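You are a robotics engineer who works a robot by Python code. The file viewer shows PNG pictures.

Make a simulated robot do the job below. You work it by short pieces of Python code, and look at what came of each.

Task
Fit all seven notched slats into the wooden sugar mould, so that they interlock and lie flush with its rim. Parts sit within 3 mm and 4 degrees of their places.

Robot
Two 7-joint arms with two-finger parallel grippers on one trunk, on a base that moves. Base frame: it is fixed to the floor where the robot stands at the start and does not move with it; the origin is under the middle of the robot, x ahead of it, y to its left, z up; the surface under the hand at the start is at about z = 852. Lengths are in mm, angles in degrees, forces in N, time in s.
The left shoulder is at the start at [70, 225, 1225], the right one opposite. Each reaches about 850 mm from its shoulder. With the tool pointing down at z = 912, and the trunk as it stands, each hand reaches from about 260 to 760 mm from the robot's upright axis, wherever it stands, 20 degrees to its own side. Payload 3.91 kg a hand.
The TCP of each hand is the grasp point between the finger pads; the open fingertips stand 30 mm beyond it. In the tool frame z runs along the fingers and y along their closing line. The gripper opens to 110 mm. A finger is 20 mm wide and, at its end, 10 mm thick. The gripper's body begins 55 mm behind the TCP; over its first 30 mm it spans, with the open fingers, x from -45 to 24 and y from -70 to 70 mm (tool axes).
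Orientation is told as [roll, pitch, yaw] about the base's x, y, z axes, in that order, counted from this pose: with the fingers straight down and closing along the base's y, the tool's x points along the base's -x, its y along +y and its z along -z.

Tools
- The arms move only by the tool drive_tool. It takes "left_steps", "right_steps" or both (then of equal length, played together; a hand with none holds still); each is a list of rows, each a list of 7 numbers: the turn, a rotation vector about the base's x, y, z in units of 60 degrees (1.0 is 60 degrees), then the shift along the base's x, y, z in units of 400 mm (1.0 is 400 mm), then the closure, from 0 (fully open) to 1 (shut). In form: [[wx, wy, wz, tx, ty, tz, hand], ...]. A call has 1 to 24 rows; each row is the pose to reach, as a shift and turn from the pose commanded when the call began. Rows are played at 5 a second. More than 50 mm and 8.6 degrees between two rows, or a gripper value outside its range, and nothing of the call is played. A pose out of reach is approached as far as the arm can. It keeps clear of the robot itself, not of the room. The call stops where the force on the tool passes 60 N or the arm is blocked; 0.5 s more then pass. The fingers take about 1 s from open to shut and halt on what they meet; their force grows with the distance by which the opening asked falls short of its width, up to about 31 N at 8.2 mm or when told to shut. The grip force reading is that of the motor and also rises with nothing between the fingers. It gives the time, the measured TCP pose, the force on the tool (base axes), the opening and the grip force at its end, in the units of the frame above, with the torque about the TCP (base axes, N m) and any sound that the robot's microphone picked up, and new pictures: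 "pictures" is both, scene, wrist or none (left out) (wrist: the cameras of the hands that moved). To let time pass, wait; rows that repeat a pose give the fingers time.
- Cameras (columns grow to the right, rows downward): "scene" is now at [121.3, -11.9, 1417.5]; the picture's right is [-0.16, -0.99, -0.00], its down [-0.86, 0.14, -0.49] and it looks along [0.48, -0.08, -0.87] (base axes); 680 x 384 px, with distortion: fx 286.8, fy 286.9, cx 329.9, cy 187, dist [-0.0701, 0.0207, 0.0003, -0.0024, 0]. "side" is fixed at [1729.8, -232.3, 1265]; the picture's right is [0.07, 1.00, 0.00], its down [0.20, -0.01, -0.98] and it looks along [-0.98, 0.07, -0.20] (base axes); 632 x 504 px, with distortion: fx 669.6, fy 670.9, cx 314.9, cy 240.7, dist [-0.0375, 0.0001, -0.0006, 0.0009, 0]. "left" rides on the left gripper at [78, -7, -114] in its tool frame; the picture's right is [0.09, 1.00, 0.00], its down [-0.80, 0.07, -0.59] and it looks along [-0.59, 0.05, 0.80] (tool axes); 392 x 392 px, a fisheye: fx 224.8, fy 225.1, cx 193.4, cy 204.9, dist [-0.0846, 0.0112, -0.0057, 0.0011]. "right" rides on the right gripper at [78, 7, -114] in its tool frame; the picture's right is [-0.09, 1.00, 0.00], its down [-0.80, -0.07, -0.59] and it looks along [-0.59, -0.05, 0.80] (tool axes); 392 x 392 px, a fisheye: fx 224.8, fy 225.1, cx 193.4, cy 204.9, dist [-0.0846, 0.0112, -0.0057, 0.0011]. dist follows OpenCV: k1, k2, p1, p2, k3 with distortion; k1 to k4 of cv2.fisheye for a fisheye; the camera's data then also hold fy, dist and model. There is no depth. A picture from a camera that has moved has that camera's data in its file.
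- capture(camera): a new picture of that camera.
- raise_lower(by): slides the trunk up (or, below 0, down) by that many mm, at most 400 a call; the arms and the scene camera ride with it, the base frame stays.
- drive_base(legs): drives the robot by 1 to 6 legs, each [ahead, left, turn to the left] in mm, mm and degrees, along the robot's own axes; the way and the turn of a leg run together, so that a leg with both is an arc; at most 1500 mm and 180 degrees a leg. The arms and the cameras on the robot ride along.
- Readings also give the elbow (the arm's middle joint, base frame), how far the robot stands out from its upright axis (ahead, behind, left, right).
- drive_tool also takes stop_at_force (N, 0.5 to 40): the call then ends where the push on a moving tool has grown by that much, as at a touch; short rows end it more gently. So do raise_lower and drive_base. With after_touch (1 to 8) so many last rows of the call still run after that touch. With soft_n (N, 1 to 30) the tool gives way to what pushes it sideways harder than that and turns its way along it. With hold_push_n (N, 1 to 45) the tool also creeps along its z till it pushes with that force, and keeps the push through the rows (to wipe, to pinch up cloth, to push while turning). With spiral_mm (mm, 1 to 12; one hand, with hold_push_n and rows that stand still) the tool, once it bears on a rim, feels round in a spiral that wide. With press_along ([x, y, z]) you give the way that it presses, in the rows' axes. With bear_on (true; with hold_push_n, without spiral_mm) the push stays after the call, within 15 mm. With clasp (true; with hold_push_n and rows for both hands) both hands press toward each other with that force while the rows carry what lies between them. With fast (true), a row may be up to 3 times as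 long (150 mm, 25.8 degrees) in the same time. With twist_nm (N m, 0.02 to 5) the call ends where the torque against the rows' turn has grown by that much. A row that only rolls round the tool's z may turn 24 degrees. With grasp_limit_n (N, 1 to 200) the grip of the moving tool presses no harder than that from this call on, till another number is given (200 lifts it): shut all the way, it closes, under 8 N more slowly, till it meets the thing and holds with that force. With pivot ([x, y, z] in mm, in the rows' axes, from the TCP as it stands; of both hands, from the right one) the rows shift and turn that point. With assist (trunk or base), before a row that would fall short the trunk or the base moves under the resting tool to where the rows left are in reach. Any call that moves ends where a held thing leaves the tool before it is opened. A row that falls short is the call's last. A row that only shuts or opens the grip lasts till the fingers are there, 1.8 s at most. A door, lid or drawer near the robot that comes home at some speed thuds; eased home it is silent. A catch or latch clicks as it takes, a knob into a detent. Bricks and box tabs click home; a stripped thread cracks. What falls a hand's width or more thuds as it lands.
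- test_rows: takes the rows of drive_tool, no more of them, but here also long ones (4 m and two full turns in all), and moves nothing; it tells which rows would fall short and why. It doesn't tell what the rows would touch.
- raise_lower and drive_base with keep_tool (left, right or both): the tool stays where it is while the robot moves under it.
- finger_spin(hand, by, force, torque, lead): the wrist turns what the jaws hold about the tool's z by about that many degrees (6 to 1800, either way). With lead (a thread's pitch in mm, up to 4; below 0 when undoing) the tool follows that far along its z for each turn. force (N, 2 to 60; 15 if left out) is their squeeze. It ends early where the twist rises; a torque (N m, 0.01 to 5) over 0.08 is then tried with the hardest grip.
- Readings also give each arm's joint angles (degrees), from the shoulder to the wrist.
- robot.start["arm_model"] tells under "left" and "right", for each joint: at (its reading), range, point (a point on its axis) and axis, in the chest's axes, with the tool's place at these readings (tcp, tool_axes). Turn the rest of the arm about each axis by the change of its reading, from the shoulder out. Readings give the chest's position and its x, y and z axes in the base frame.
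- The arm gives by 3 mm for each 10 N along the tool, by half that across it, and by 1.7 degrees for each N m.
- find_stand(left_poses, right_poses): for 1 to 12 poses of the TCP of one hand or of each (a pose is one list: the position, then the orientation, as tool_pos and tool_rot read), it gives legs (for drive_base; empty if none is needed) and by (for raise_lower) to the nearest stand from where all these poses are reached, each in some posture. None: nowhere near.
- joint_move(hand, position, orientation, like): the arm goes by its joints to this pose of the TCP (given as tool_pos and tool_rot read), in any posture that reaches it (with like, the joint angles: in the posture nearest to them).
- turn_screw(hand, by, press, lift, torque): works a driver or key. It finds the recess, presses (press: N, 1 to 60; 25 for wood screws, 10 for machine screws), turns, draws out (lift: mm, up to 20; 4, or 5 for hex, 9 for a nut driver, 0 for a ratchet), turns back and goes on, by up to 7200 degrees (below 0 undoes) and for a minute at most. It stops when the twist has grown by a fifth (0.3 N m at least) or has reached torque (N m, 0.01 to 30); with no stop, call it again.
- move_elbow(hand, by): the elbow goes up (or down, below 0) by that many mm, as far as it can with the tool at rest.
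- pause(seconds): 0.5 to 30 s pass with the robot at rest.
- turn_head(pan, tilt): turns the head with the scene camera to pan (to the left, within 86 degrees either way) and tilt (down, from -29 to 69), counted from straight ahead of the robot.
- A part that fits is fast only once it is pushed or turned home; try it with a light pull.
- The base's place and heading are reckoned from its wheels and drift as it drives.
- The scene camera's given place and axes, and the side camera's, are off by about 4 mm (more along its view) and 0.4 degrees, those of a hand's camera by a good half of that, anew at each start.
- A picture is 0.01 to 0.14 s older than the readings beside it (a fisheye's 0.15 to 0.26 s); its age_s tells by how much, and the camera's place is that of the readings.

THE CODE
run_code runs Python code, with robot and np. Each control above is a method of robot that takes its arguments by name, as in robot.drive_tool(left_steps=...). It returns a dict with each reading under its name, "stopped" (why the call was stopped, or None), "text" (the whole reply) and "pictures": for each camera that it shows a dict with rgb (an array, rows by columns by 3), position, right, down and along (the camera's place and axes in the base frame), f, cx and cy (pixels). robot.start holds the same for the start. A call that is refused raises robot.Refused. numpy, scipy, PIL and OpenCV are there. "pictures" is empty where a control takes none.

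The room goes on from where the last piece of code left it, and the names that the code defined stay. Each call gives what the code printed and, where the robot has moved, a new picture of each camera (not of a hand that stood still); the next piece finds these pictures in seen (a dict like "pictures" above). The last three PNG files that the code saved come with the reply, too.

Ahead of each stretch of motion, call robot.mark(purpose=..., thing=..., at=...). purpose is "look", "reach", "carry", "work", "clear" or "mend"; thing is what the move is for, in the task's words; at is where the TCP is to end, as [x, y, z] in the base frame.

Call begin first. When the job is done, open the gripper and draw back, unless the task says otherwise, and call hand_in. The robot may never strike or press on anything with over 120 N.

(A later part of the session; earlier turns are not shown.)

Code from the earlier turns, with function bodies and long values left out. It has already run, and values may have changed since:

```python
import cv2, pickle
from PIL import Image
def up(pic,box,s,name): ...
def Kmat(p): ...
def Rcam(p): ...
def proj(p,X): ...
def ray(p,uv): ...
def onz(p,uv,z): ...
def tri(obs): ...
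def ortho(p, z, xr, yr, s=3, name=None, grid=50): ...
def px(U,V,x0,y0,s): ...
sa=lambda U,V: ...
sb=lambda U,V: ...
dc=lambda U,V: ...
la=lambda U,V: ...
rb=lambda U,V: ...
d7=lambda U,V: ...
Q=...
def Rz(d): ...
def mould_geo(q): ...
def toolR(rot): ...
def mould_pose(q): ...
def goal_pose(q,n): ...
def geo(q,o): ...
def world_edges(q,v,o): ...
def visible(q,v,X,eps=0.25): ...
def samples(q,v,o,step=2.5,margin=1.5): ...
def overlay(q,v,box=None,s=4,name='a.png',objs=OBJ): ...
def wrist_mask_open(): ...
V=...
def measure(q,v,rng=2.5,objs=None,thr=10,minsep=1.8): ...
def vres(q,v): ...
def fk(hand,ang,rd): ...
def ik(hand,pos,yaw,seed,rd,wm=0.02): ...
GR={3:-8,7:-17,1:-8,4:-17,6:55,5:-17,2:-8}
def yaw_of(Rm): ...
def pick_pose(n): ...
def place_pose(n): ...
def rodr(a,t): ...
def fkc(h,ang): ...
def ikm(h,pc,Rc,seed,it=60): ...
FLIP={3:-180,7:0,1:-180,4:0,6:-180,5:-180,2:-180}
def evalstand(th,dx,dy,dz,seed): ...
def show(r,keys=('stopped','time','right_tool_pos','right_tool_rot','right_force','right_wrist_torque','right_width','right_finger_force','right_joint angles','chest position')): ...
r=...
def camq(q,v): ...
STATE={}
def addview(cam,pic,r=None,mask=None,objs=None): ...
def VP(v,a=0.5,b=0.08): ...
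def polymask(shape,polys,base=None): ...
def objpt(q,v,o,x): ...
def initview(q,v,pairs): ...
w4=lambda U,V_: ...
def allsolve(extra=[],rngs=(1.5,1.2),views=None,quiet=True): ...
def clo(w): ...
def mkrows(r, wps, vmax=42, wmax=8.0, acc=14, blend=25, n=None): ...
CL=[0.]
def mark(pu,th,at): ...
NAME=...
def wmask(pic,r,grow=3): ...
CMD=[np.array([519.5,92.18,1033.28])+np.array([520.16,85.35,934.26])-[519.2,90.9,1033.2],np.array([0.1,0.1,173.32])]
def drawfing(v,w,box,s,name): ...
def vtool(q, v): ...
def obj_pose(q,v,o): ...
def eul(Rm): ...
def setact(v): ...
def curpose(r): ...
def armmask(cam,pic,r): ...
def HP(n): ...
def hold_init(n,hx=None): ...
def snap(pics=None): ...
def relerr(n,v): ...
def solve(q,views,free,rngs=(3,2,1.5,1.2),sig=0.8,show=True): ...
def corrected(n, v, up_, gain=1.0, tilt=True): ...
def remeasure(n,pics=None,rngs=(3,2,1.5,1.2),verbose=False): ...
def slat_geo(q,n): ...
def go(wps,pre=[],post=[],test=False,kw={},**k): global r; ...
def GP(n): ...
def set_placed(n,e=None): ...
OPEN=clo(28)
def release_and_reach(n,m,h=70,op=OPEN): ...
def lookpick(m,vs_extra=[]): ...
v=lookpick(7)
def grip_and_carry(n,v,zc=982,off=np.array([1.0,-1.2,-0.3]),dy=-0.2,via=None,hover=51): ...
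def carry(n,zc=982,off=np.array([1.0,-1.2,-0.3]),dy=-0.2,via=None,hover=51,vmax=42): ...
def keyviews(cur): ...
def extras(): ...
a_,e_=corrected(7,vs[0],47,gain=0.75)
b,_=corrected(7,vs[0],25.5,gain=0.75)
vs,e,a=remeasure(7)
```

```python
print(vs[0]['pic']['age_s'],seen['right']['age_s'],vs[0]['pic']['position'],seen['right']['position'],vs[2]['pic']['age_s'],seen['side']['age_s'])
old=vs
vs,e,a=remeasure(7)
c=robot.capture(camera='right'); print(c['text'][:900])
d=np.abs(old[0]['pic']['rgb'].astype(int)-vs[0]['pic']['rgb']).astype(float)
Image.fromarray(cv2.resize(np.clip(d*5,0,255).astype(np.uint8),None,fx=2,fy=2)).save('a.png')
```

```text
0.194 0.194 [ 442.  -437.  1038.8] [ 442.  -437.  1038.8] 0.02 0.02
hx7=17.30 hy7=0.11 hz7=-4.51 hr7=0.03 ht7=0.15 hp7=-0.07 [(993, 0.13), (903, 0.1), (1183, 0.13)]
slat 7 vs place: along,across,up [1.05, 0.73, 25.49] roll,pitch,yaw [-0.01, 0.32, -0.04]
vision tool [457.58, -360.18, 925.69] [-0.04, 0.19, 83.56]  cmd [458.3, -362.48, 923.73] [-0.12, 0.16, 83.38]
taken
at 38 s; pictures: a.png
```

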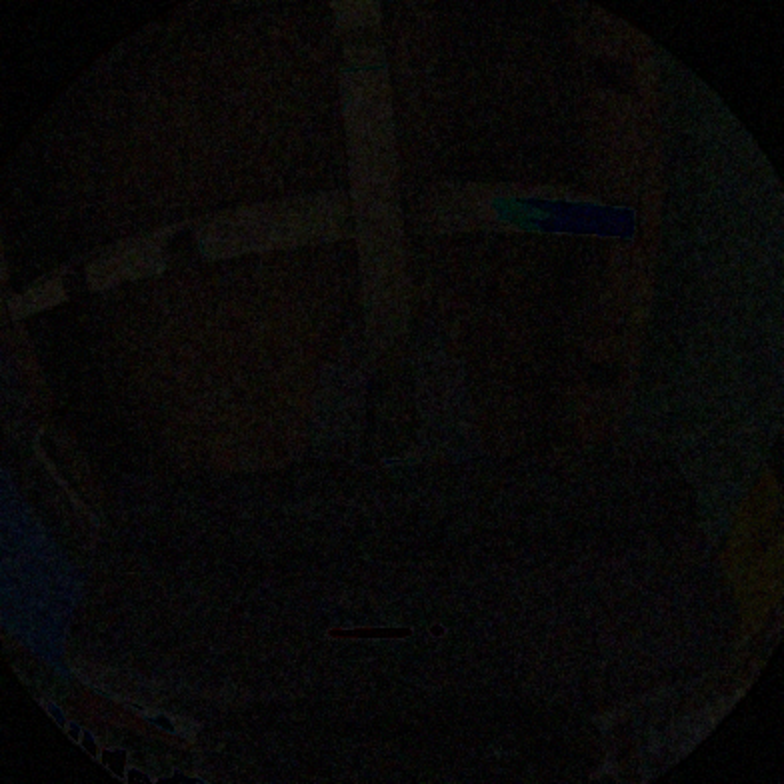

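```python
for u in old+vs: u['skip']=True
def keyviews(cur): return [v for v in V if not v.get('skip') and (v['cam']=='right' or v['id']<7 or any(v is u for u in cur))]
r=robot.pause(seconds=0.5); show(r)
vs,e,a=remeasure(7)
```

```text
{'stopped': None, 'time': 38.3, 'right_tool_pos': [457.8, -361.4, 924.1], 'right_tool_rot': [0.0, 0.3, 83.6], 'right_force': [-0.4, -0.5, -0.6], 'right_wrist_torque': [-0.03, 0.03, -0.02], 'right_width': 11.5, 'right_finger_force': 31.2, 'right_joint angles': [82.8, 112.2, -113.4, 107.5, -60.4, -6.4, 29.0], 'chest position': [4.9, 0.0, 1328.0]}
hx7=17.47 hy7=0.08 hz7=-3.25 hr7=0.01 ht7=0.00 hp7=-0.11 [(977, 0.12), (904, 0.1), (1181, 0.12)]
slat 7 vs place: along,across,up [1.37, 1.1, 25.49] roll,pitch,yaw [0.02, 0.24, -0.06]
vision tool [457.2, -359.99, 924.45] [0.01, 0.26, 83.58]  cmd [458.3, -362.48, 923.73] [-0.12, 0.16, 83.38]
at 38 s; pictures: scene, side
```

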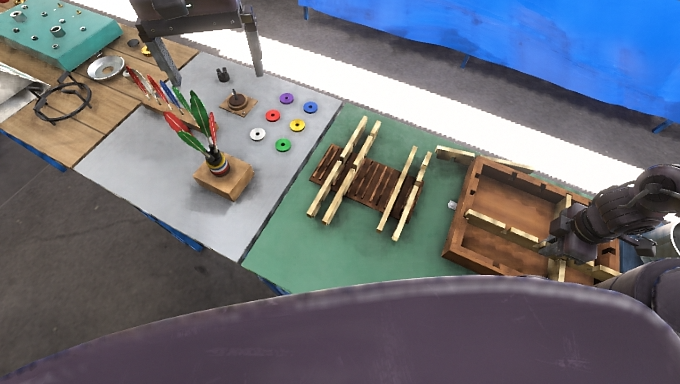

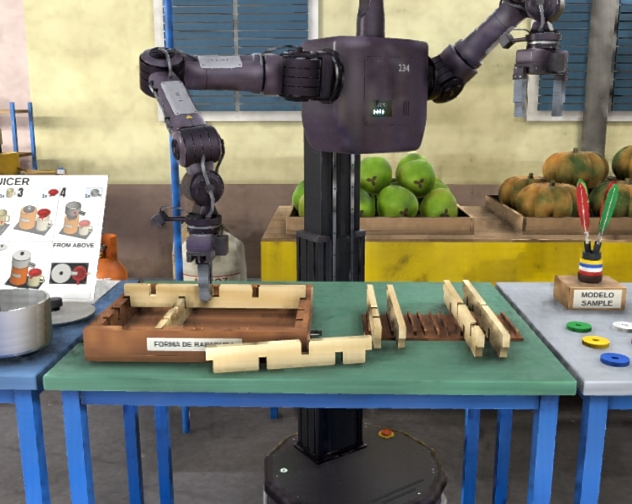

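```python
def press_home(n,v,gain=0.85,F=12,up0=24.3):
    a_,e_=corrected(n,v,up0,gain=gain); b,_=corrected(n,v,-4,gain=gain)
    mark('work',NAME[n],b+[0,0,4])
    go([(a_,e_,1),(b,e_,1)],vmax=3.2,acc=1.6,blend=0.5,kw=dict(stop_at_force=F))
    return remeasure(n)
vs,e,a=press_home(7,vs[0])
```

```text
11 rows; aim [459.11, -363.76, 894.16, -0.14, -0.04, 83.43]
{'stopped': None, 'time': 40.7, 'right_tool_pos': [459.6, -363.0, 897.6], 'right_tool_rot': [-0.1, 0.0, 83.5], 'right_force': [-0.6, -2.2, 9.8], 'right_wrist_torque': [0.04, 0.04, 0.02], 'right_width': 11.5, 'right_finger_force': 31.5, 'right_joint angles': [81.6, 108.8, -117.8, 104.1, -54.3, -5.6, 28.6], 'chest position': [2.9, 0.1, 1327.7]}
   ["right joints allow a turn about the tool's z of: [150.0, -200.0]"]
hx7=17.43 hy7=0.14 hz7=-3.18 hr7=0.01 ht7=0.03 hp7=-0.01 [(916, 0.14), (906, 0.1), (1220, 0.13)]
slat 7 vs place: along,across,up [0.14, -0.45, 0.15] roll,pitch,yaw [-0.02, -0.0, -0.13]
vision tool [458.61, -361.38, 898.95] [-0.02, -0.02, 83.41]  cmd [459.11, -363.76, 894.16] [-0.14, -0.04, 83.43]
at 41 s; pictures: scene, right, side
```

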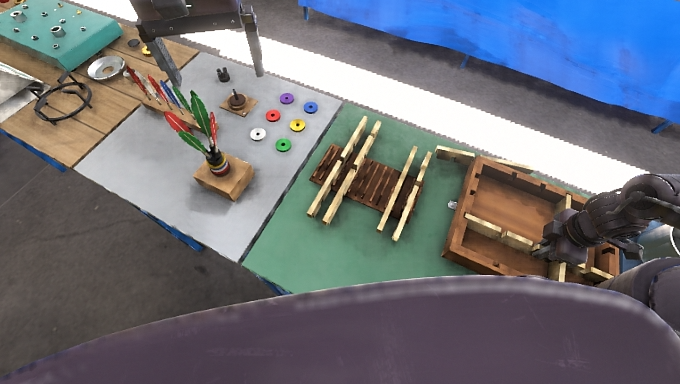

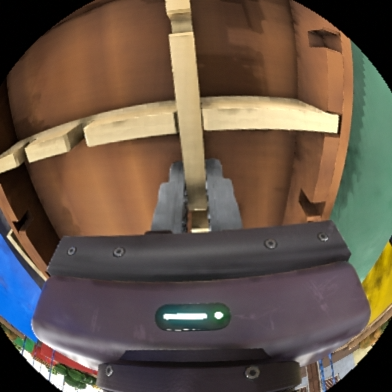

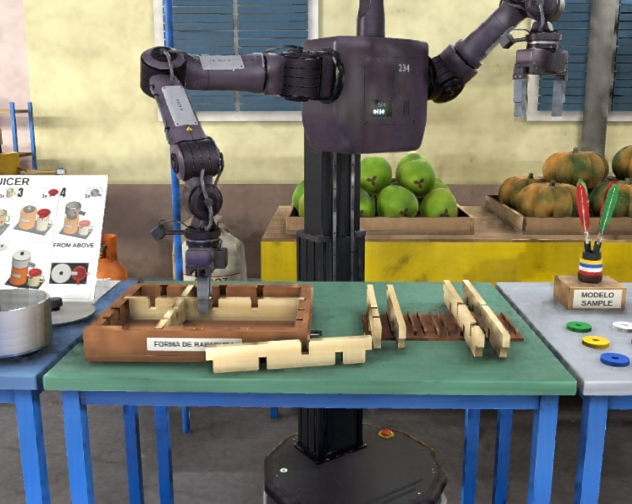

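```python
def release_and_reach(n,m,h=66,op=OPEN,stop=0,off=np.array([0.6,-1.0,-0.3]),via=[]):
    here=CMD[0].copy(); rot=CMD[1].copy(); top=np.r_[here[:2],Q['mz']+44]
    mark('clear',NAME[n],top)
    go([(top,rot,OPEN)],pre=[OPEN],vmax=22,acc=12)
    if r['stopped']: return
    p,y=pick_pose(m); mark('reach',NAME[m],p); p=p+off; y-=0.1
    d=p-here; d[2]=0; d/=np.linalg.norm(d); z=Q['mz']+h
    # flowing: travel, then a slower straight descent in the same call
    rows1,Y1=mkrows(r,[(np.r_[(here+25*d)[:2],z],[0,0,rot[2]],op)]+via+[(np.r_[(p-20*d)[:2],z],y,op),(p+[0,0,48],y,op)],vmax=45,acc=15,blend=12)
    rows=list(rows1); last=rows1[-1]
    for dz in ((11,24,36,44,48) if stop==0 else (48-stop,)):
        rows.append(last[:5]+[last[5]-dz/400,last[6]])
    t=robot.test_rows(right_steps=rows)['text']
    if 'every row' not in t: print(t); raise RuntimeError('reach')
    globals()['r']=robot.drive_tool(right_steps=rows); show(r); CL[0]=op
    CMD[0]=p+[0,0,stop]; CMD[1]=np.array([0,0,y]); print(len(rows),CMD)
set_placed(7,e)
release_and_reach(7,1)
v=lookpick(1); solve(Q,[v],VP(v,1,.15),rngs=(2,1.5)); setact(v); print(pick_pose(1))
```

```text
5 rows; aim [459.11, -363.76, 939.64, -0.14, -0.04, 83.43]
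{'stopped': None, 'time': 43.4, 'right_tool_pos': [459.0, -364.4, 939.1], 'right_tool_rot': [-0.2, -0.2, 83.7], 'right_force': [0.3, -0.1, 0.2], 'right_wrist_torque': [-0.01, -0.02, -0.03], 'right_width': 27.5, 'right_finger_force': 0.1, 'right_joint angles': [81.3, 114.0, -109.2, 108.7, -62.5, -5.0, 28.5], 'chest position': [5.3, -0.6, 1327.0]}
   ["right joints allow a turn about the tool's z of: [150.0, -200.0]"]
{'stopped': None, 'time': 47.9, 'right_tool_pos': [506.9, -39.9, 893.2], 'right_tool_rot': [0.0, 0.0, 173.3], 'right_force': [0.4, 0.4, 0.0], 'right_wrist_torque': [-0.01, -0.02, 0.01], 'right_width': 27.5, 'right_finger_force': 0.1, 'right_joint angles': [76.9, 57.6, -106.1, 101.2, -64.5, -12.2, -12.2], 'chest position': [4.9, 1.3, 1327.9]}
   ["right joints allow a turn about the tool's z of: [190.0, -170.0]"]
20 [array([506.2, -39.5, 892.4]), array([  0. ,   0. , 173.4])]
v34_0=-0.17(0.08) v34_1=0.08(0.16) v34_2=-1.48(0.08) v34_3=-0.03(0.06) v34_4=0.01(0.03) v34_5=-0.05(0.03)
[(34, 'right', 876, 0.14)]
vision tool [505.77, -38.24, 893.72] [0.13, -0.07, 173.4]  cmd [506.19, -39.5, 892.44] [0.0, 0.0, 173.38]
(array([505.3, -38.5, 892.7]), np.float64(173.4847072586289))
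at 48 s; pictures: scene, right, side
```

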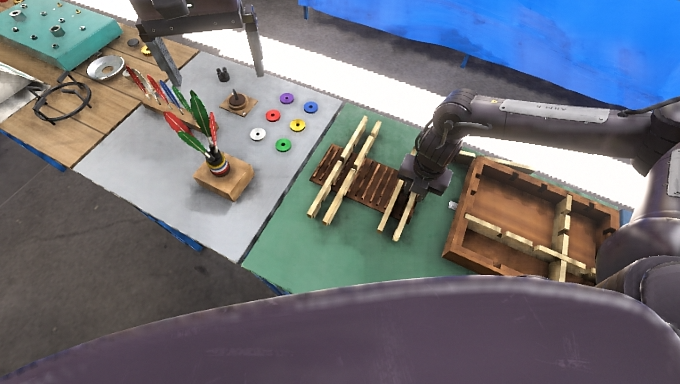

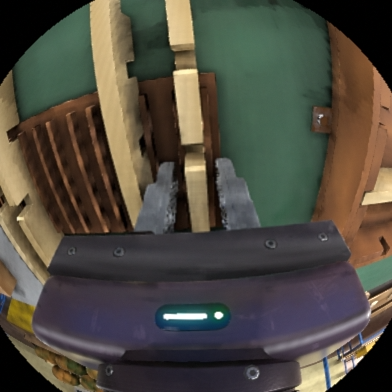

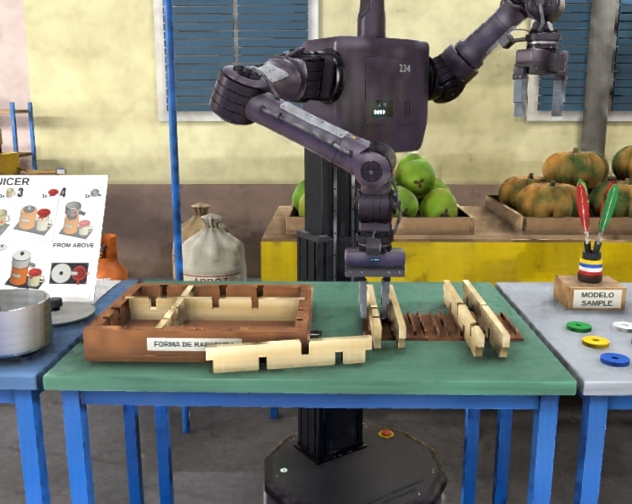

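```python
def grip():
    global r
    r=robot.drive_tool(right_steps=[[0,0,0,0,0,0,1.0]]); CL[0]=1.0; show(r)
    return r['stopped'] is None and 9<r['right_width']<14
def settle_measure(n,**k):
    global r
    r=robot.pause(seconds=0.5); print(r['right_force'],r['right_wrist_torque']); return remeasure(n,**k)
v['skip']=True
if grip() and carry(1,off=np.array([0.8,-1.5,-0.3]),dy=-0.15,hover=50):
    vs,e,a=settle_measure(1,rngs=(5,3,2,1.5,1.2))
    solve(Q,vs,VP(vs[0],1,.15)+VP(vs[1])+HP(1)+GP(3)+GP(7),rngs=(1.5,1.2)); relerr(1,vs[0])
    overlay(Q,vs[0],(0,0,392,270),4,'a.png')
```

```text
{'stopped': None, 'time': 48.6, 'right_tool_pos': [506.9, -39.8, 893.1], 'right_tool_rot': [0.0, -0.1, 173.3], 'right_force': [-0.2, 0.6, 0.6], 'right_wrist_torque': [-0.01, 0.0, 0.02], 'right_width': 11.5, 'right_finger_force': 30.7, 'right_joint angles': [76.9, 57.5, -106.0, 101.1, -64.5, -12.1, -12.2], 'chest position': [4.9, 1.2, 1327.9]}
   ["right joints allow a turn about the tool's z of: [190.0, -170.0]"]
12 rows; aim [515.25, -270.79, 948.31, 0.0, 0.0, 173.38]
{'stopped': None, 'time': 51.5, 'right_tool_pos': [515.9, -271.7, 947.6], 'right_tool_rot': [0.0, 0.0, 173.3], 'right_force': [0.3, 0.2, -0.2], 'right_wrist_torque': [-0.01, 0.02, -0.01], 'right_width': 11.5, 'right_finger_force': 30.8, 'right_joint angles': [80.4, 96.7, -103.9, 106.9, -67.2, -5.8, -45.1], 'chest position': [4.9, -0.1, 1328.1]}
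   ["right joints allow a turn about the tool's z of: [210.0, -120.0]"]
[0.2, 0.4, -1.0] [0.02, -0.01, -0.03]
hx1=0.37 hy1=0.07 hz1=-3.48 hr1=0.00 ht1=-0.02 hp1=179.95 [(1273, 0.12), (847, 0.09), (1171, 0.12)]
slat 1 vs place: along,across,up [-0.39, -0.42, 49.69] roll,pitch,yaw [-0.05, 0.08, -0.19]
vision tool [514.4, -269.63, 948.78] [0.08, -0.1, 173.39]  cmd [515.25, -270.79, 948.31] [0.0, 0.0, 173.38]
v35_0=-0.06(0.18) v35_1=0.63(0.24) v35_2=-0.15(0.10) v35_3=0.04(0.06) v35_4=-0.06(0.03) v35_5=0.00(0.03) v36_0=0.11(0.38) v36_1=0.03(0.43) v36_2=0.16(0.34) v36_3=-0.01(0.04) v36_4=-0.01(0.03) v36_5=-0.00(0.04) hx1=0.38(0.08) hy1=0.06(0.09) hz1=-3.54(0.30) hr1=0.01(0.14) ht1=-0.05(0.23) hp1=179.94(0.06) gx3=0.02(0.22) gy3=-0.01(0.24) gz3=0.24(0.31) gt3=0.07(0.19) gp3=0.02(0.15) gx7=0.15(0.20) gy7=-0.11(0.16) gz7=0.12(0.16) gt7=-0.01(0.08) gp7=-0.01(0.07)
[(35, 'right', 1272, 0.12), (36, 'scene', 847, 0.09), (37, 'side', 1173, 0.12)]
slat 1 vs place: along,across,up [-0.33, -0.47, 49.7] roll,pitch,yaw [-0.06, 0.06, -0.18]
at 52 s; pictures: scene, right, side, a.png
```

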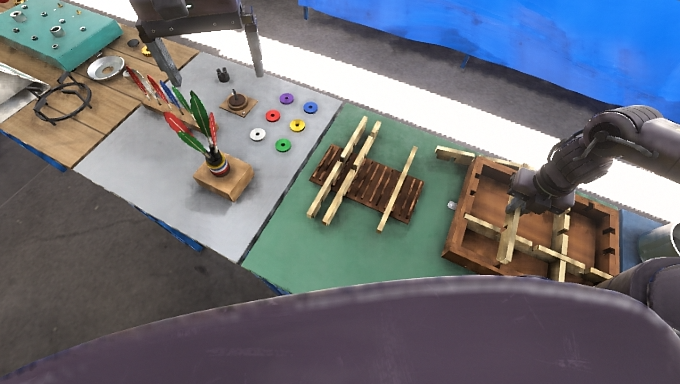

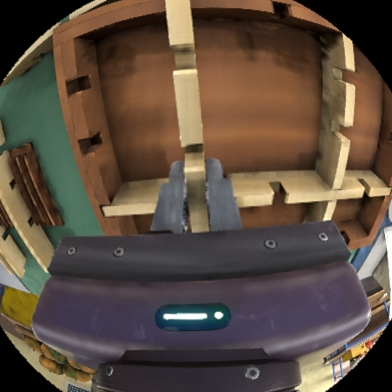

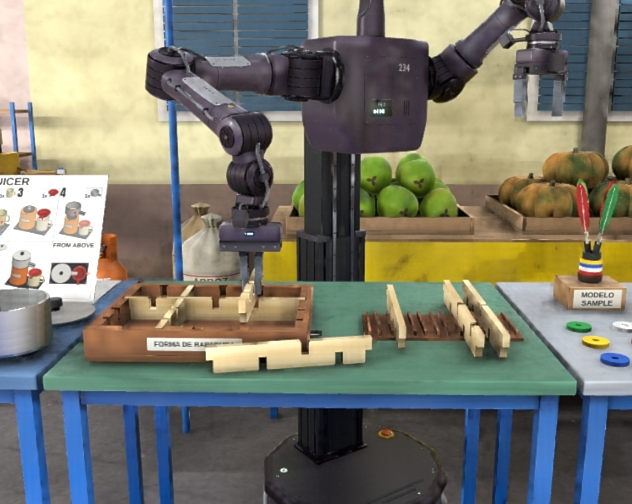

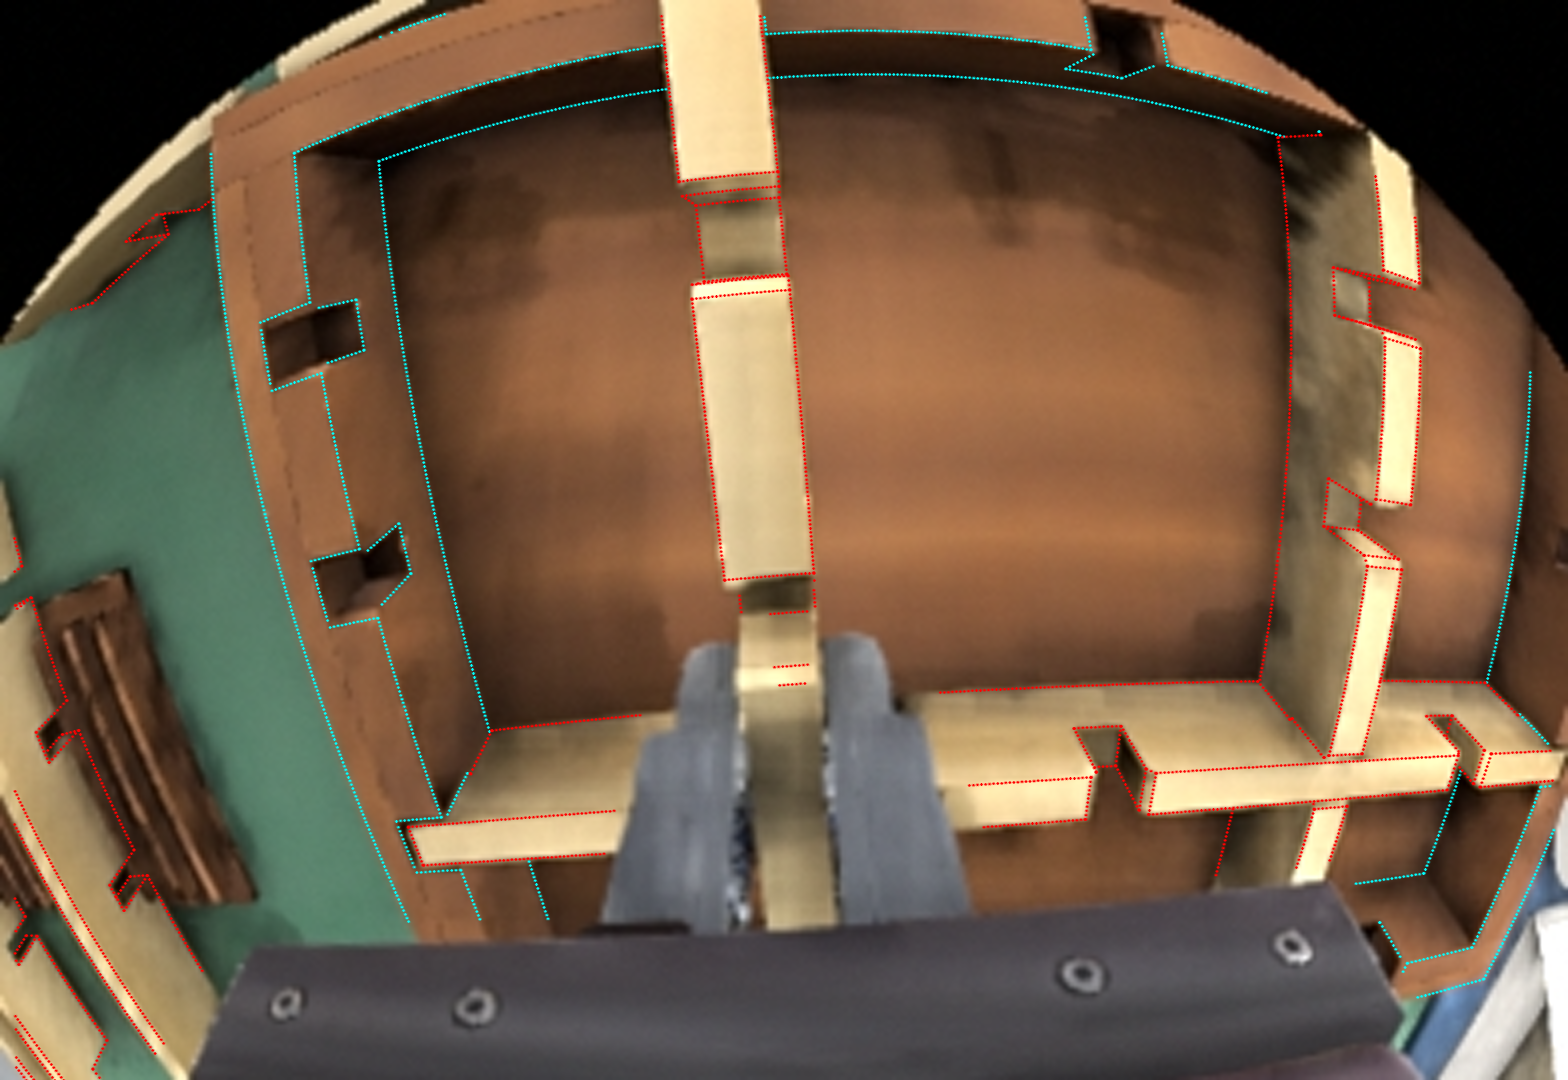

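```python
def insert(n,v,gain=0.75,bias=np.array([0,-0.7,0]),F=11):
    a_,e_=corrected(n,v,47,gain=gain); b,_=corrected(n,v,-3.5,gain=gain)
    mark('work',NAME[n],b+[0,0,3.5])
    go([(a_+0.5*bias,e_,1),(a_+bias-[0,0,15],e_,1),(b+bias,e_,1)],vmax=3.6,acc=2,blend=0.5,kw=dict(stop_at_force=F))
    return remeasure(n)
vs,e,a=insert(1,vs[0])
```

```text
16 rows; aim [515.53, -271.18, 895.11, -0.04, 0.05, 173.52]
{'stopped': None, 'time': 55.4, 'right_tool_pos': [515.8, -270.1, 897.9], 'right_tool_rot': [0.0, -0.1, 173.2], 'right_force': [0.4, -0.7, 6.0], 'right_wrist_torque': [0.01, 0.1, 0.0], 'right_width': 11.5, 'right_finger_force': 30.5, 'right_joint angles': [74.8, 91.6, -108.2, 101.8, -57.2, -6.2, -45.7], 'chest position': [4.0, -0.7, 1328.1]}
   ["right joints allow a turn about the tool's z of: [210.0, -120.0]"]
hx1=0.40 hy1=0.08 hz1=-3.45 hr1=-0.00 ht1=-0.11 hp1=179.96 [(887, 0.11), (822, 0.09), (1141, 0.12)]
slat 1 vs place: along,across,up [-0.57, -0.15, 0.06] roll,pitch,yaw [-0.06, 0.02, -0.16]
vision tool [514.28, -269.34, 899.12] [0.07, -0.13, 173.41]  cmd [515.53, -271.18, 895.11] [-0.04, 0.05, 173.52]
at 55 s; pictures: scene, right, side
```

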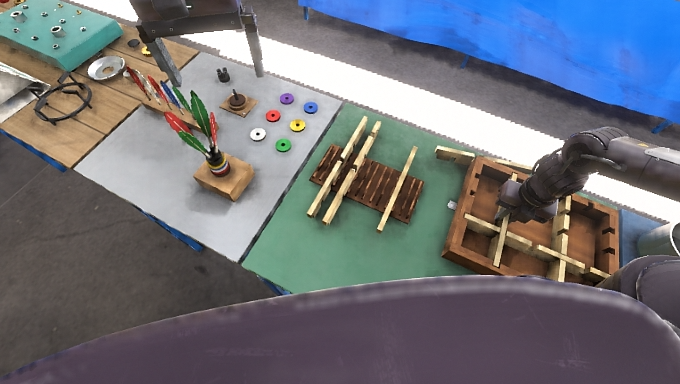

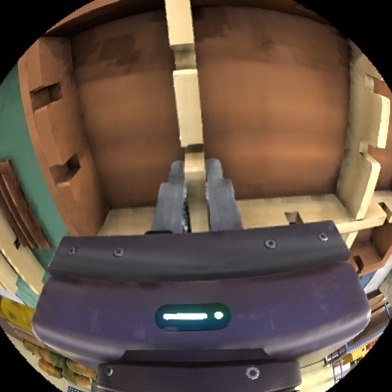

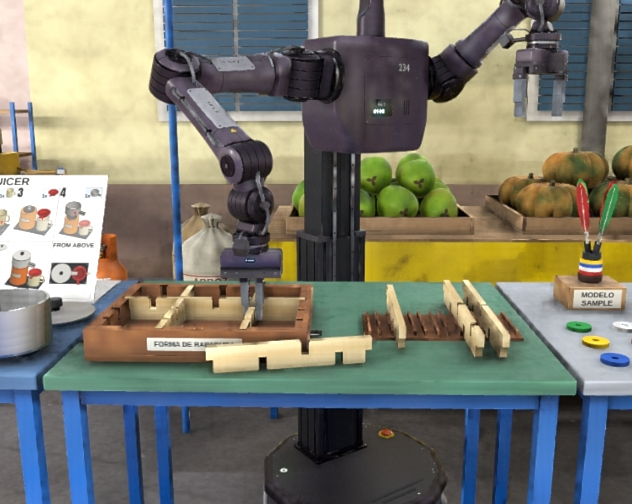

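```python
set_placed(1,e)
release_and_reach(1,4)
v=lookpick(4); solve(Q,[v],VP(v,1,.15),rngs=(2,1.5)); setact(v); print(pick_pose(4)); v['skip']=True
```

```text
5 rows; aim [515.53, -271.18, 939.64, -0.04, 0.05, 173.52]
{'stopped': None, 'time': 57.6, 'right_tool_pos': [515.9, -271.1, 938.9], 'right_tool_rot': [-0.2, 0.1, 173.4], 'right_force': [-0.3, 0.3, 0.8], 'right_wrist_torque': [0.01, 0.01, 0.0], 'right_width': 28.3, 'right_finger_force': 0.0, 'right_joint angles': [77.5, 96.1, -102.9, 106.1, -64.8, -5.6, -45.5], 'chest position': [4.4, -0.0, 1328.0]}
   ["right joints allow a turn about the tool's z of: [210.0, -120.0]"]
{'stopped': None, 'time': 61.8, 'right_tool_pos': [542.5, 124.2, 892.7], 'right_tool_rot': [-0.1, 0.0, 173.4], 'right_force': [-0.2, 0.1, 0.6], 'right_wrist_torque': [-0.01, -0.04, 0.01], 'right_width': 28.3, 'right_finger_force': 0.0, 'right_joint angles': [79.2, 26.0, -106.8, 72.0, -66.3, -2.9, -7.3], 'chest position': [6.0, 3.4, 1331.5]}
   ["right joints allow a turn about the tool's z of: [190.0, -180.0]"]
17 [array([542.1, 125.4, 892.1]), array([  0. ,   0. , 173.4])]
v41_0=-2.10(0.13) v41_1=0.38(0.20) v41_2=-0.22(0.12) v41_3=0.04(0.08) v41_4=0.09(0.05) v41_5=-0.06(0.04)
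[(41, 'right', 635, 0.15)]
vision tool [541.82, 127.56, 892.49] [-0.04, -0.06, 173.5]  cmd [542.13, 125.38, 892.12] [0.0, 0.0, 173.37]
(array([541.5, 126.3, 892.4]), np.float64(173.46623098353538))
at 62 s; pictures: scene, right, side
```

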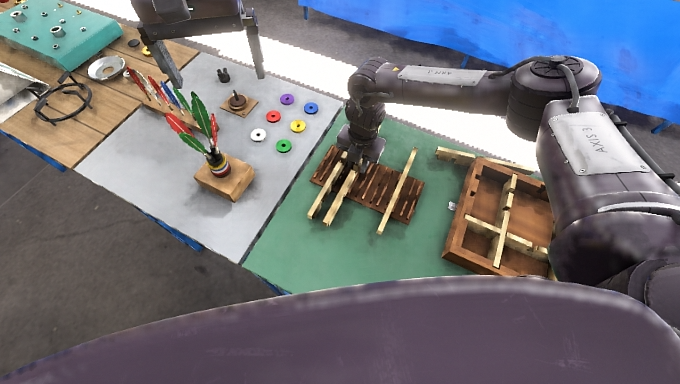

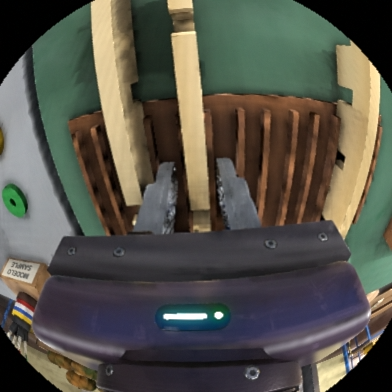

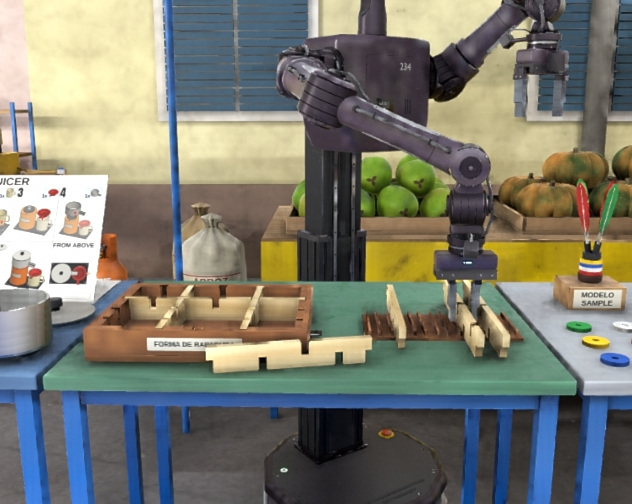

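```python
def hovercheck(n):
    vs,e,a=settle_measure(n,rngs=(5,3,2,1.5,1.2))
    pl=[m for m in STATE if STATE[m]=='placed']
    solve(Q,vs,VP(vs[0],1,.15)+VP(vs[1])+HP(n)+sum([GP(m) for m in pl],[]),rngs=(1.5,1.2),show=False)
    print({m:[round(float(Q[k]),2) for k in GP(m)] for m in pl}); e,a=relerr(n,vs[0])
    overlay(Q,vs[0],(0,0,392,270),3,'a.png'); overlay(Q,vs[2],(70,240,330,380),5,'c.png'); return vs,e,a
if grip() and carry(4,off=np.array([0.8,-1.6,-0.3]),dy=-0.15,hover=50,zc=986):
    vs,e,a=hovercheck(4)
```

```text
{'stopped': None, 'time': 62.8, 'right_tool_pos': [542.8, 124.4, 892.8], 'right_tool_rot': [-0.1, -0.1, 173.4], 'right_force': [-0.1, -0.4, 0.4], 'right_wrist_torque': [0.03, -0.03, 0.04], 'right_width': 11.5, 'right_finger_force': 31.1, 'right_joint angles': [79.2, 26.0, -106.8, 71.8, -66.4, -2.8, -7.4], 'chest position': [6.0, 3.4, 1331.5]}
   ["right joints allow a turn about the tool's z of: [190.0, -180.0]"]
19 rows; aim [584.92, -376.91, 948.34, 0.0, 0.0, 83.38]
{'stopped': None, 'time': 67.1, 'right_tool_pos': [585.8, -378.1, 949.6], 'right_tool_rot': [0.1, -0.2, 83.6], 'right_force': [-0.1, -0.6, -1.0], 'right_wrist_torque': [-0.02, -0.01, -0.02], 'right_width': 11.5, 'right_finger_force': 31.1, 'right_joint angles': [92.0, 93.4, -114.2, 80.0, -68.0, 3.7, 23.1], 'chest position': [4.7, 0.2, 1328.3]}
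   ["right joints allow a turn about the tool's z of: [150.0, -190.0]"]
[0.2, 0.3, -0.6] [-0.04, -0.01, -0.02]
hx4=17.26 hy4=0.02 hz4=-2.71 hr4=-0.01 ht4=0.10 hp4=-0.01 [(1092, 0.15), (943, 0.1), (1101, 0.12)]
slat 4 vs place: along,across,up [-0.55, -0.58, 49.6] roll,pitch,yaw [0.21, -0.02, 0.14]
vision tool [584.68, -376.18, 947.92] [0.22, -0.1, 83.68]  cmd [584.92, -376.91, 948.34] [0.0, 0.0, 83.38]
{3: [0.16, -0.26, 0.3, -0.03, 0.18], 7: [0.02, 0.09, -0.08, -0.04, -0.07], 1: [0.07, 0.16, -0.1, -0.04, -0.04]}
slat 4 vs place: along,across,up [-0.63, -0.5, 49.59] roll,pitch,yaw [0.19, -0.02, 0.18]
at 68 s; pictures: scene, right, side, a.png, c.png
```

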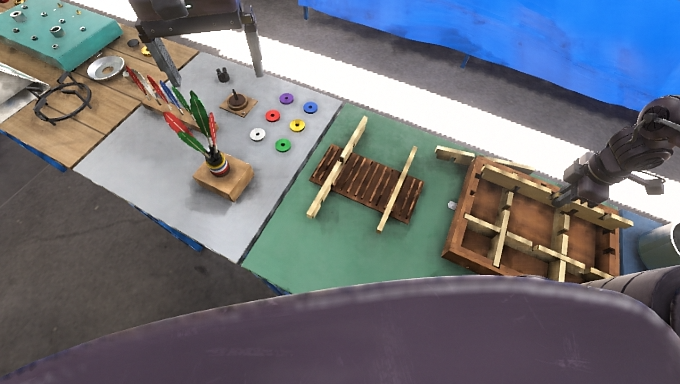

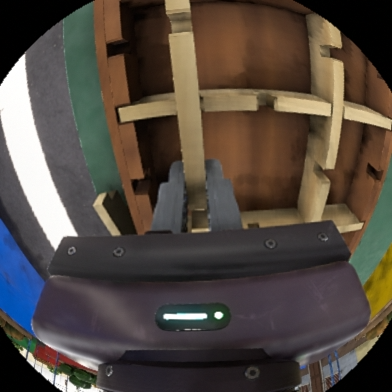

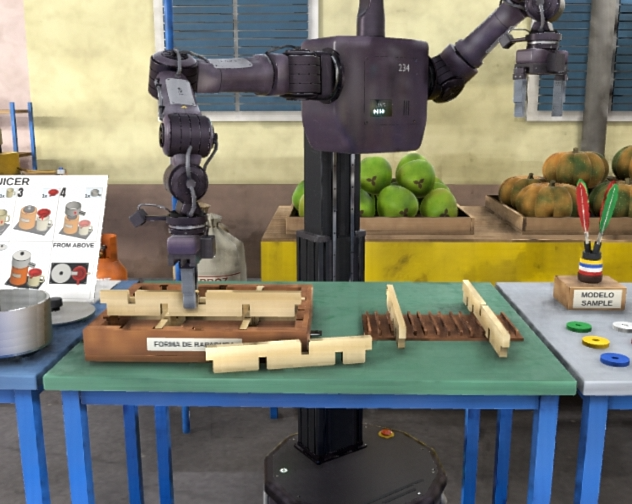

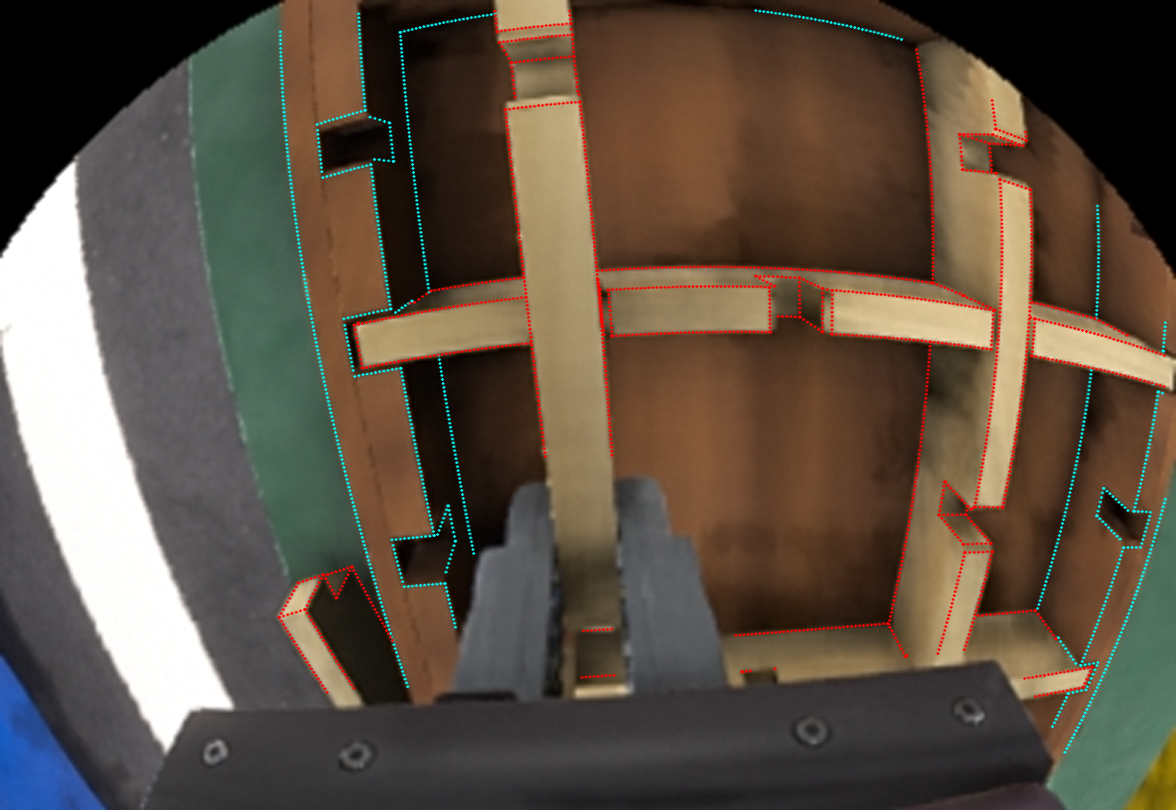

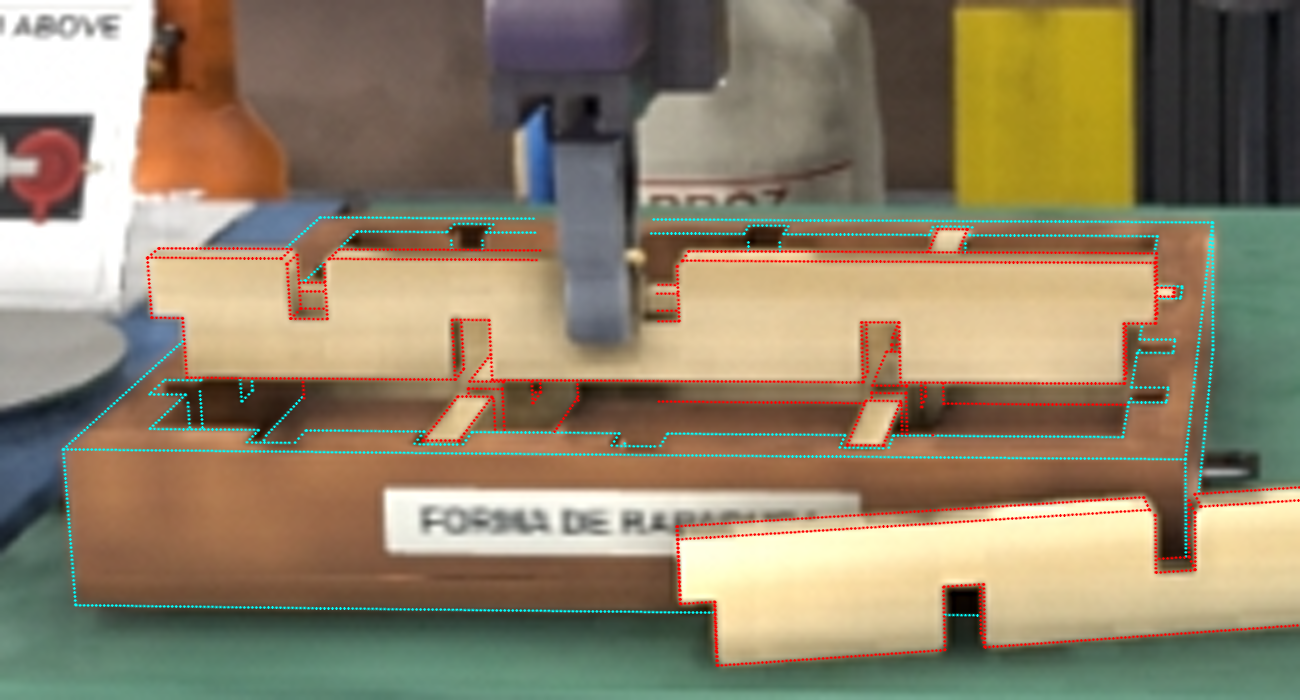

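```python
vs,e,a=insert(4,vs[0],gain=0.6,bias=np.array([0,-0.6,0]))
```

```text
16 rows; aim [584.62, -377.11, 895.25, -0.11, 0.01, 83.27]
{'stopped': None, 'time': 71.0, 'right_tool_pos': [584.5, -376.6, 898.3], 'right_tool_rot': [0.0, 0.0, 83.3], 'right_force': [-0.6, 1.0, 5.8], 'right_wrist_torque': [0.07, 0.02, 0.06], 'right_width': 11.5, 'right_finger_force': 30.7, 'right_joint angles': [84.9, 88.3, -118.9, 76.2, -56.4, 7.5, 26.2], 'chest position': [4.8, 0.6, 1329.7]}
   ["right joints allow a turn about the tool's z of: [140.0, -200.0]"]
hx4=17.36 hy4=-0.06 hz4=-2.88 hr4=-0.00 ht4=0.13 hp4=-0.07 [(1033, 0.14), (905, 0.1), (1050, 0.13)]
slat 4 vs place: along,across,up [-0.14, 0.4, 0.14] roll,pitch,yaw [-0.08, 0.03, -0.1]
vision tool [583.59, -375.76, 898.63] [-0.08, -0.08, 83.5]  cmd [584.62, -377.11, 895.25] [-0.11, 0.01, 83.27]
at 71 s; pictures: scene, right, side
```

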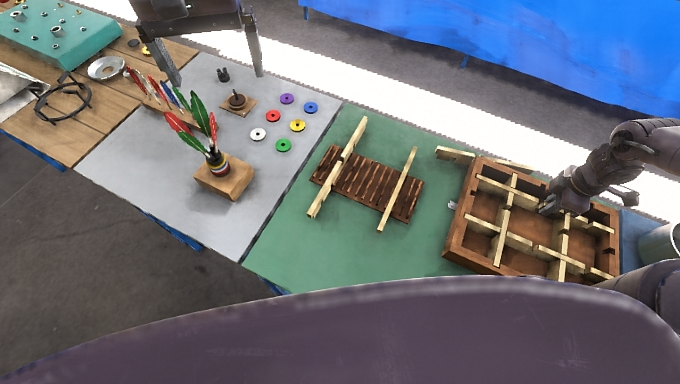

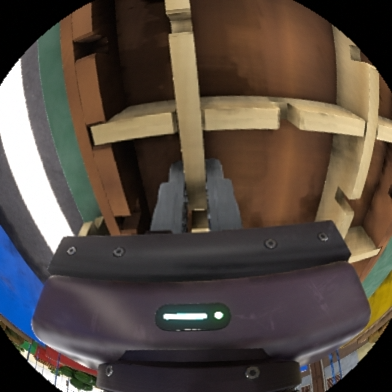

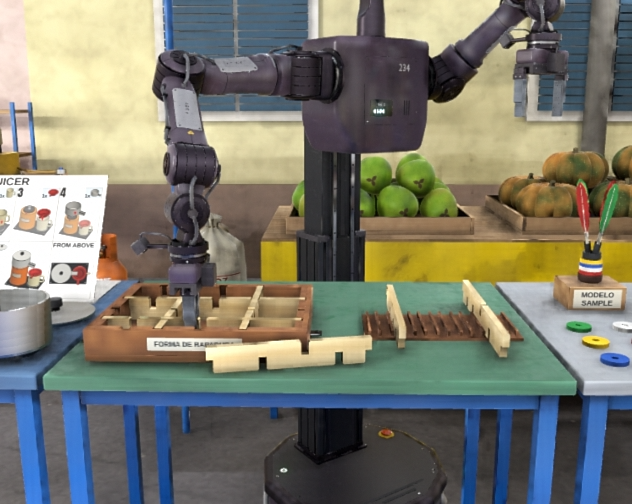

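```python
set_placed(4,e)
allsolve(extras(),views=keyviews(vs))
Rm,Tm=mould_pose(Q); R6,T6=obj_pose(Q,{'state':{}},6)
for a_,b_ in [(Q['Ao'],Q['Bo']),(Q['Ao']-30,Q['Bo']),(Q['Ao'],Q['Bo']-30),(Q['Ao'],Q['Bo']-50),(Q['Ao'],Q['Bo']-90)]:
    print(R6.T@(Tm+Rm@[a_,b_,0]-T6))
```

```text
mx=505.82 my=-349.59 mp=-6.44 mz=895.74 Ao=148.75 Bo=188.42 w=21.97 pd=13.06 pw=13.06 pc=1.64 H=43.67 zt=840.41 r1=-45.81 r2=24.14 r3=81.18 c1=80.45 c2=3.56 c3=-63.31 c4=-120.58 t=12.15 Ls=137.03 Ll=176.43 tab=11.14 nw=13.05 nc=2.01 x1=505.90 y1=-38.60 p1=-6.47 z1=889.76 x2=510.56 y2=3.10 p2=-6.49 z2=889.81 x3=519.88 y3=86.61 p3=-6.50 z3=889.65 x4=524.71 y4=128.35 p4=173.51 z4=889.51 x5=529.53 y5=169.93 p5=-6.46 z5=889.61 x6=684.67 y6=-207.91 p6=95.19 z6=883.79 x7=250.88 y7=85.63 p7=84.28 z7=884.07 right0=-1.68 right1=0.23 right2=3.33 right3=-0.13 right4=-0.02 right5=-0.21 mrx=-0.04 mry=-0.00 ncd=2.10 hx3=-0.44 hy3=0.05 hz3=-3.42 hr3=-0.01 ht3=-0.37 hp3=180.03 gx3=0.07 gy3=-0.06 gz3=0.03 gt3=0.06 gp3=0.00 hx7=17.33 hy7=0.08 hz7=-2.61 hr7=0.01 ht7=-0.35 hp7=-0.07 gx7=0.21 gy7=-0.16 gz7=0.02 gt7=-0.06 gp7=-0.05 hx1=0.25 hy1=0.09 hz1=-3.47 hr1=-0.02 ht1=-0.35 hp1=179.97 gx1=0.26 gy1=0.02 gz1=0.13 gt1=-0.02 gp1=-0.11 hx4=17.36 hy4=-0.01 hz4=-2.62 hr4=0.00 ht4=0.16 hp4=-0.02 gx4=0.00 gy4=0.00 gz4=0.00 gt4=0.00 gp4=0.00
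[(0, 1561, 0.12), (1, 1286, 0.12), (2, 1098, 0.17), (3, 1077, 0.13), (4, 1182, 0.14), (5, 961, 0.1), (6, 640, 0.21), (7, 1222, 0.13), (8, 950, 0.12), (9, 741, 0.12), (12, 672, 0.11), (15, 572, 0.11), (18, 560, 0.13), (19, 997, 0.13), (28, 980, 0.13), (31, 926, 0.13), (35, 1269, 0.12), (38, 887, 0.11), (42, 1093, 0.14), (45, 1040, 0.11), (46, 904, 0.1), (47, 1050, 0.13)]
[29.6  7.2 11.8]
[35.7 36.6 11.8]
[ 0.3 13.3 11.8]
[-19.3  17.3  11.9]
[-58.5  25.4  11.9]
at 71 s; pictures: none, as the robot has not moved
```

```python
GR[6]=49; FLIP[6]=0
print(pick_pose(6),place_pose(6))
here=CMD[0].copy(); rot=CMD[1].copy(); top=np.r_[here[:2],Q['mz']+44]
mark('clear',NAME[4],top)
go([(top,rot,OPEN)],pre=[OPEN],vmax=22,acc=12)
p,y=pick_pose(6); mark('reach',NAME[6],p); p=p+[0.8,-1,0]
d=p-here; d[2]=0; d/=np.linalg.norm(d)
go([(np.r_[(here+25*d)[:2],958],rot[2],OPEN),(np.r_[(p-20*d)[:2],958],y,OPEN),(p+[0,0,48],y,OPEN)],vmax=45,acc=13,blend=12,test=True)
r=robot.pause(seconds=0.5)
v=lookpick(6); solve(Q,[v],VP(v,1,.15)+['x6','y6','p6'],rngs=(2,1.5)); setact(v); print(pick_pose(6))
overlay(Q,v,(0,0,392,270),3,'a.png');
```

```text
(array([ 680.2, -159.1,  886.8]), np.float64(95.18971587067689)) (array([ 541. , -474.9,  898.8]), np.float64(-6.441056546179679))
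5 rows; aim [584.62, -377.11, 939.74, -0.11, 0.01, 83.27]
{'stopped': None, 'time': 74.4, 'right_tool_pos': [584.8, -377.1, 938.9], 'right_tool_rot': [-0.1, 0.1, 83.4], 'right_force': [-0.2, -0.3, -0.4], 'right_wrist_torque': [-0.01, 0.0, 0.01], 'right_width': 27.9, 'right_finger_force': 0.1, 'right_joint angles': [88.6, 92.8, -112.9, 80.0, -65.7, 4.0, 24.0], 'chest position': [6.8, -0.7, 1327.9]}
   ["right joints allow a turn about the tool's z of: [140.0, -190.0]"]
9 rows; aim [681.03, -160.11, 934.79, 0.0, 0.0, 95.19]
{'stopped': None, 'time': 76.8, 'right_tool_pos': [681.6, -159.3, 934.2], 'right_tool_rot': [0.1, -0.1, 95.2], 'right_force': [-0.4, 1.0, 0.7], 'right_wrist_torque': [-0.03, 0.01, 0.01], 'right_width': 27.9, 'right_finger_force': 0.0, 'right_joint angles': [85.7, 57.8, -110.3, 65.1, -66.9, 7.8, 33.4], 'chest position': [4.1, 2.0, 1329.1]}
   ["right joints allow a turn about the tool's z of: [150.0, -220.0]"]
v48_0=1.56(0.20) v48_1=-0.72(0.27) v48_2=1.10(0.23) v48_3=-0.02(0.10) v48_4=-0.03(0.06) v48_5=-0.04(0.05) x6=684.85(0.08) y6=-207.85(0.23) p6=95.25(0.07)
[(48, 'right', 850, 0.14)]
vision tool [680.44, -158.17, 935.07] [0.06, -0.28, 95.3]  cmd [681.03, -160.11, 934.79] [0.0, 0.0, 95.19]
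(array([ 680.4, -159.1,  886.8]), np.float64(95.25127533369941))
at 77 s; pictures: scene, right, side, a.png
```

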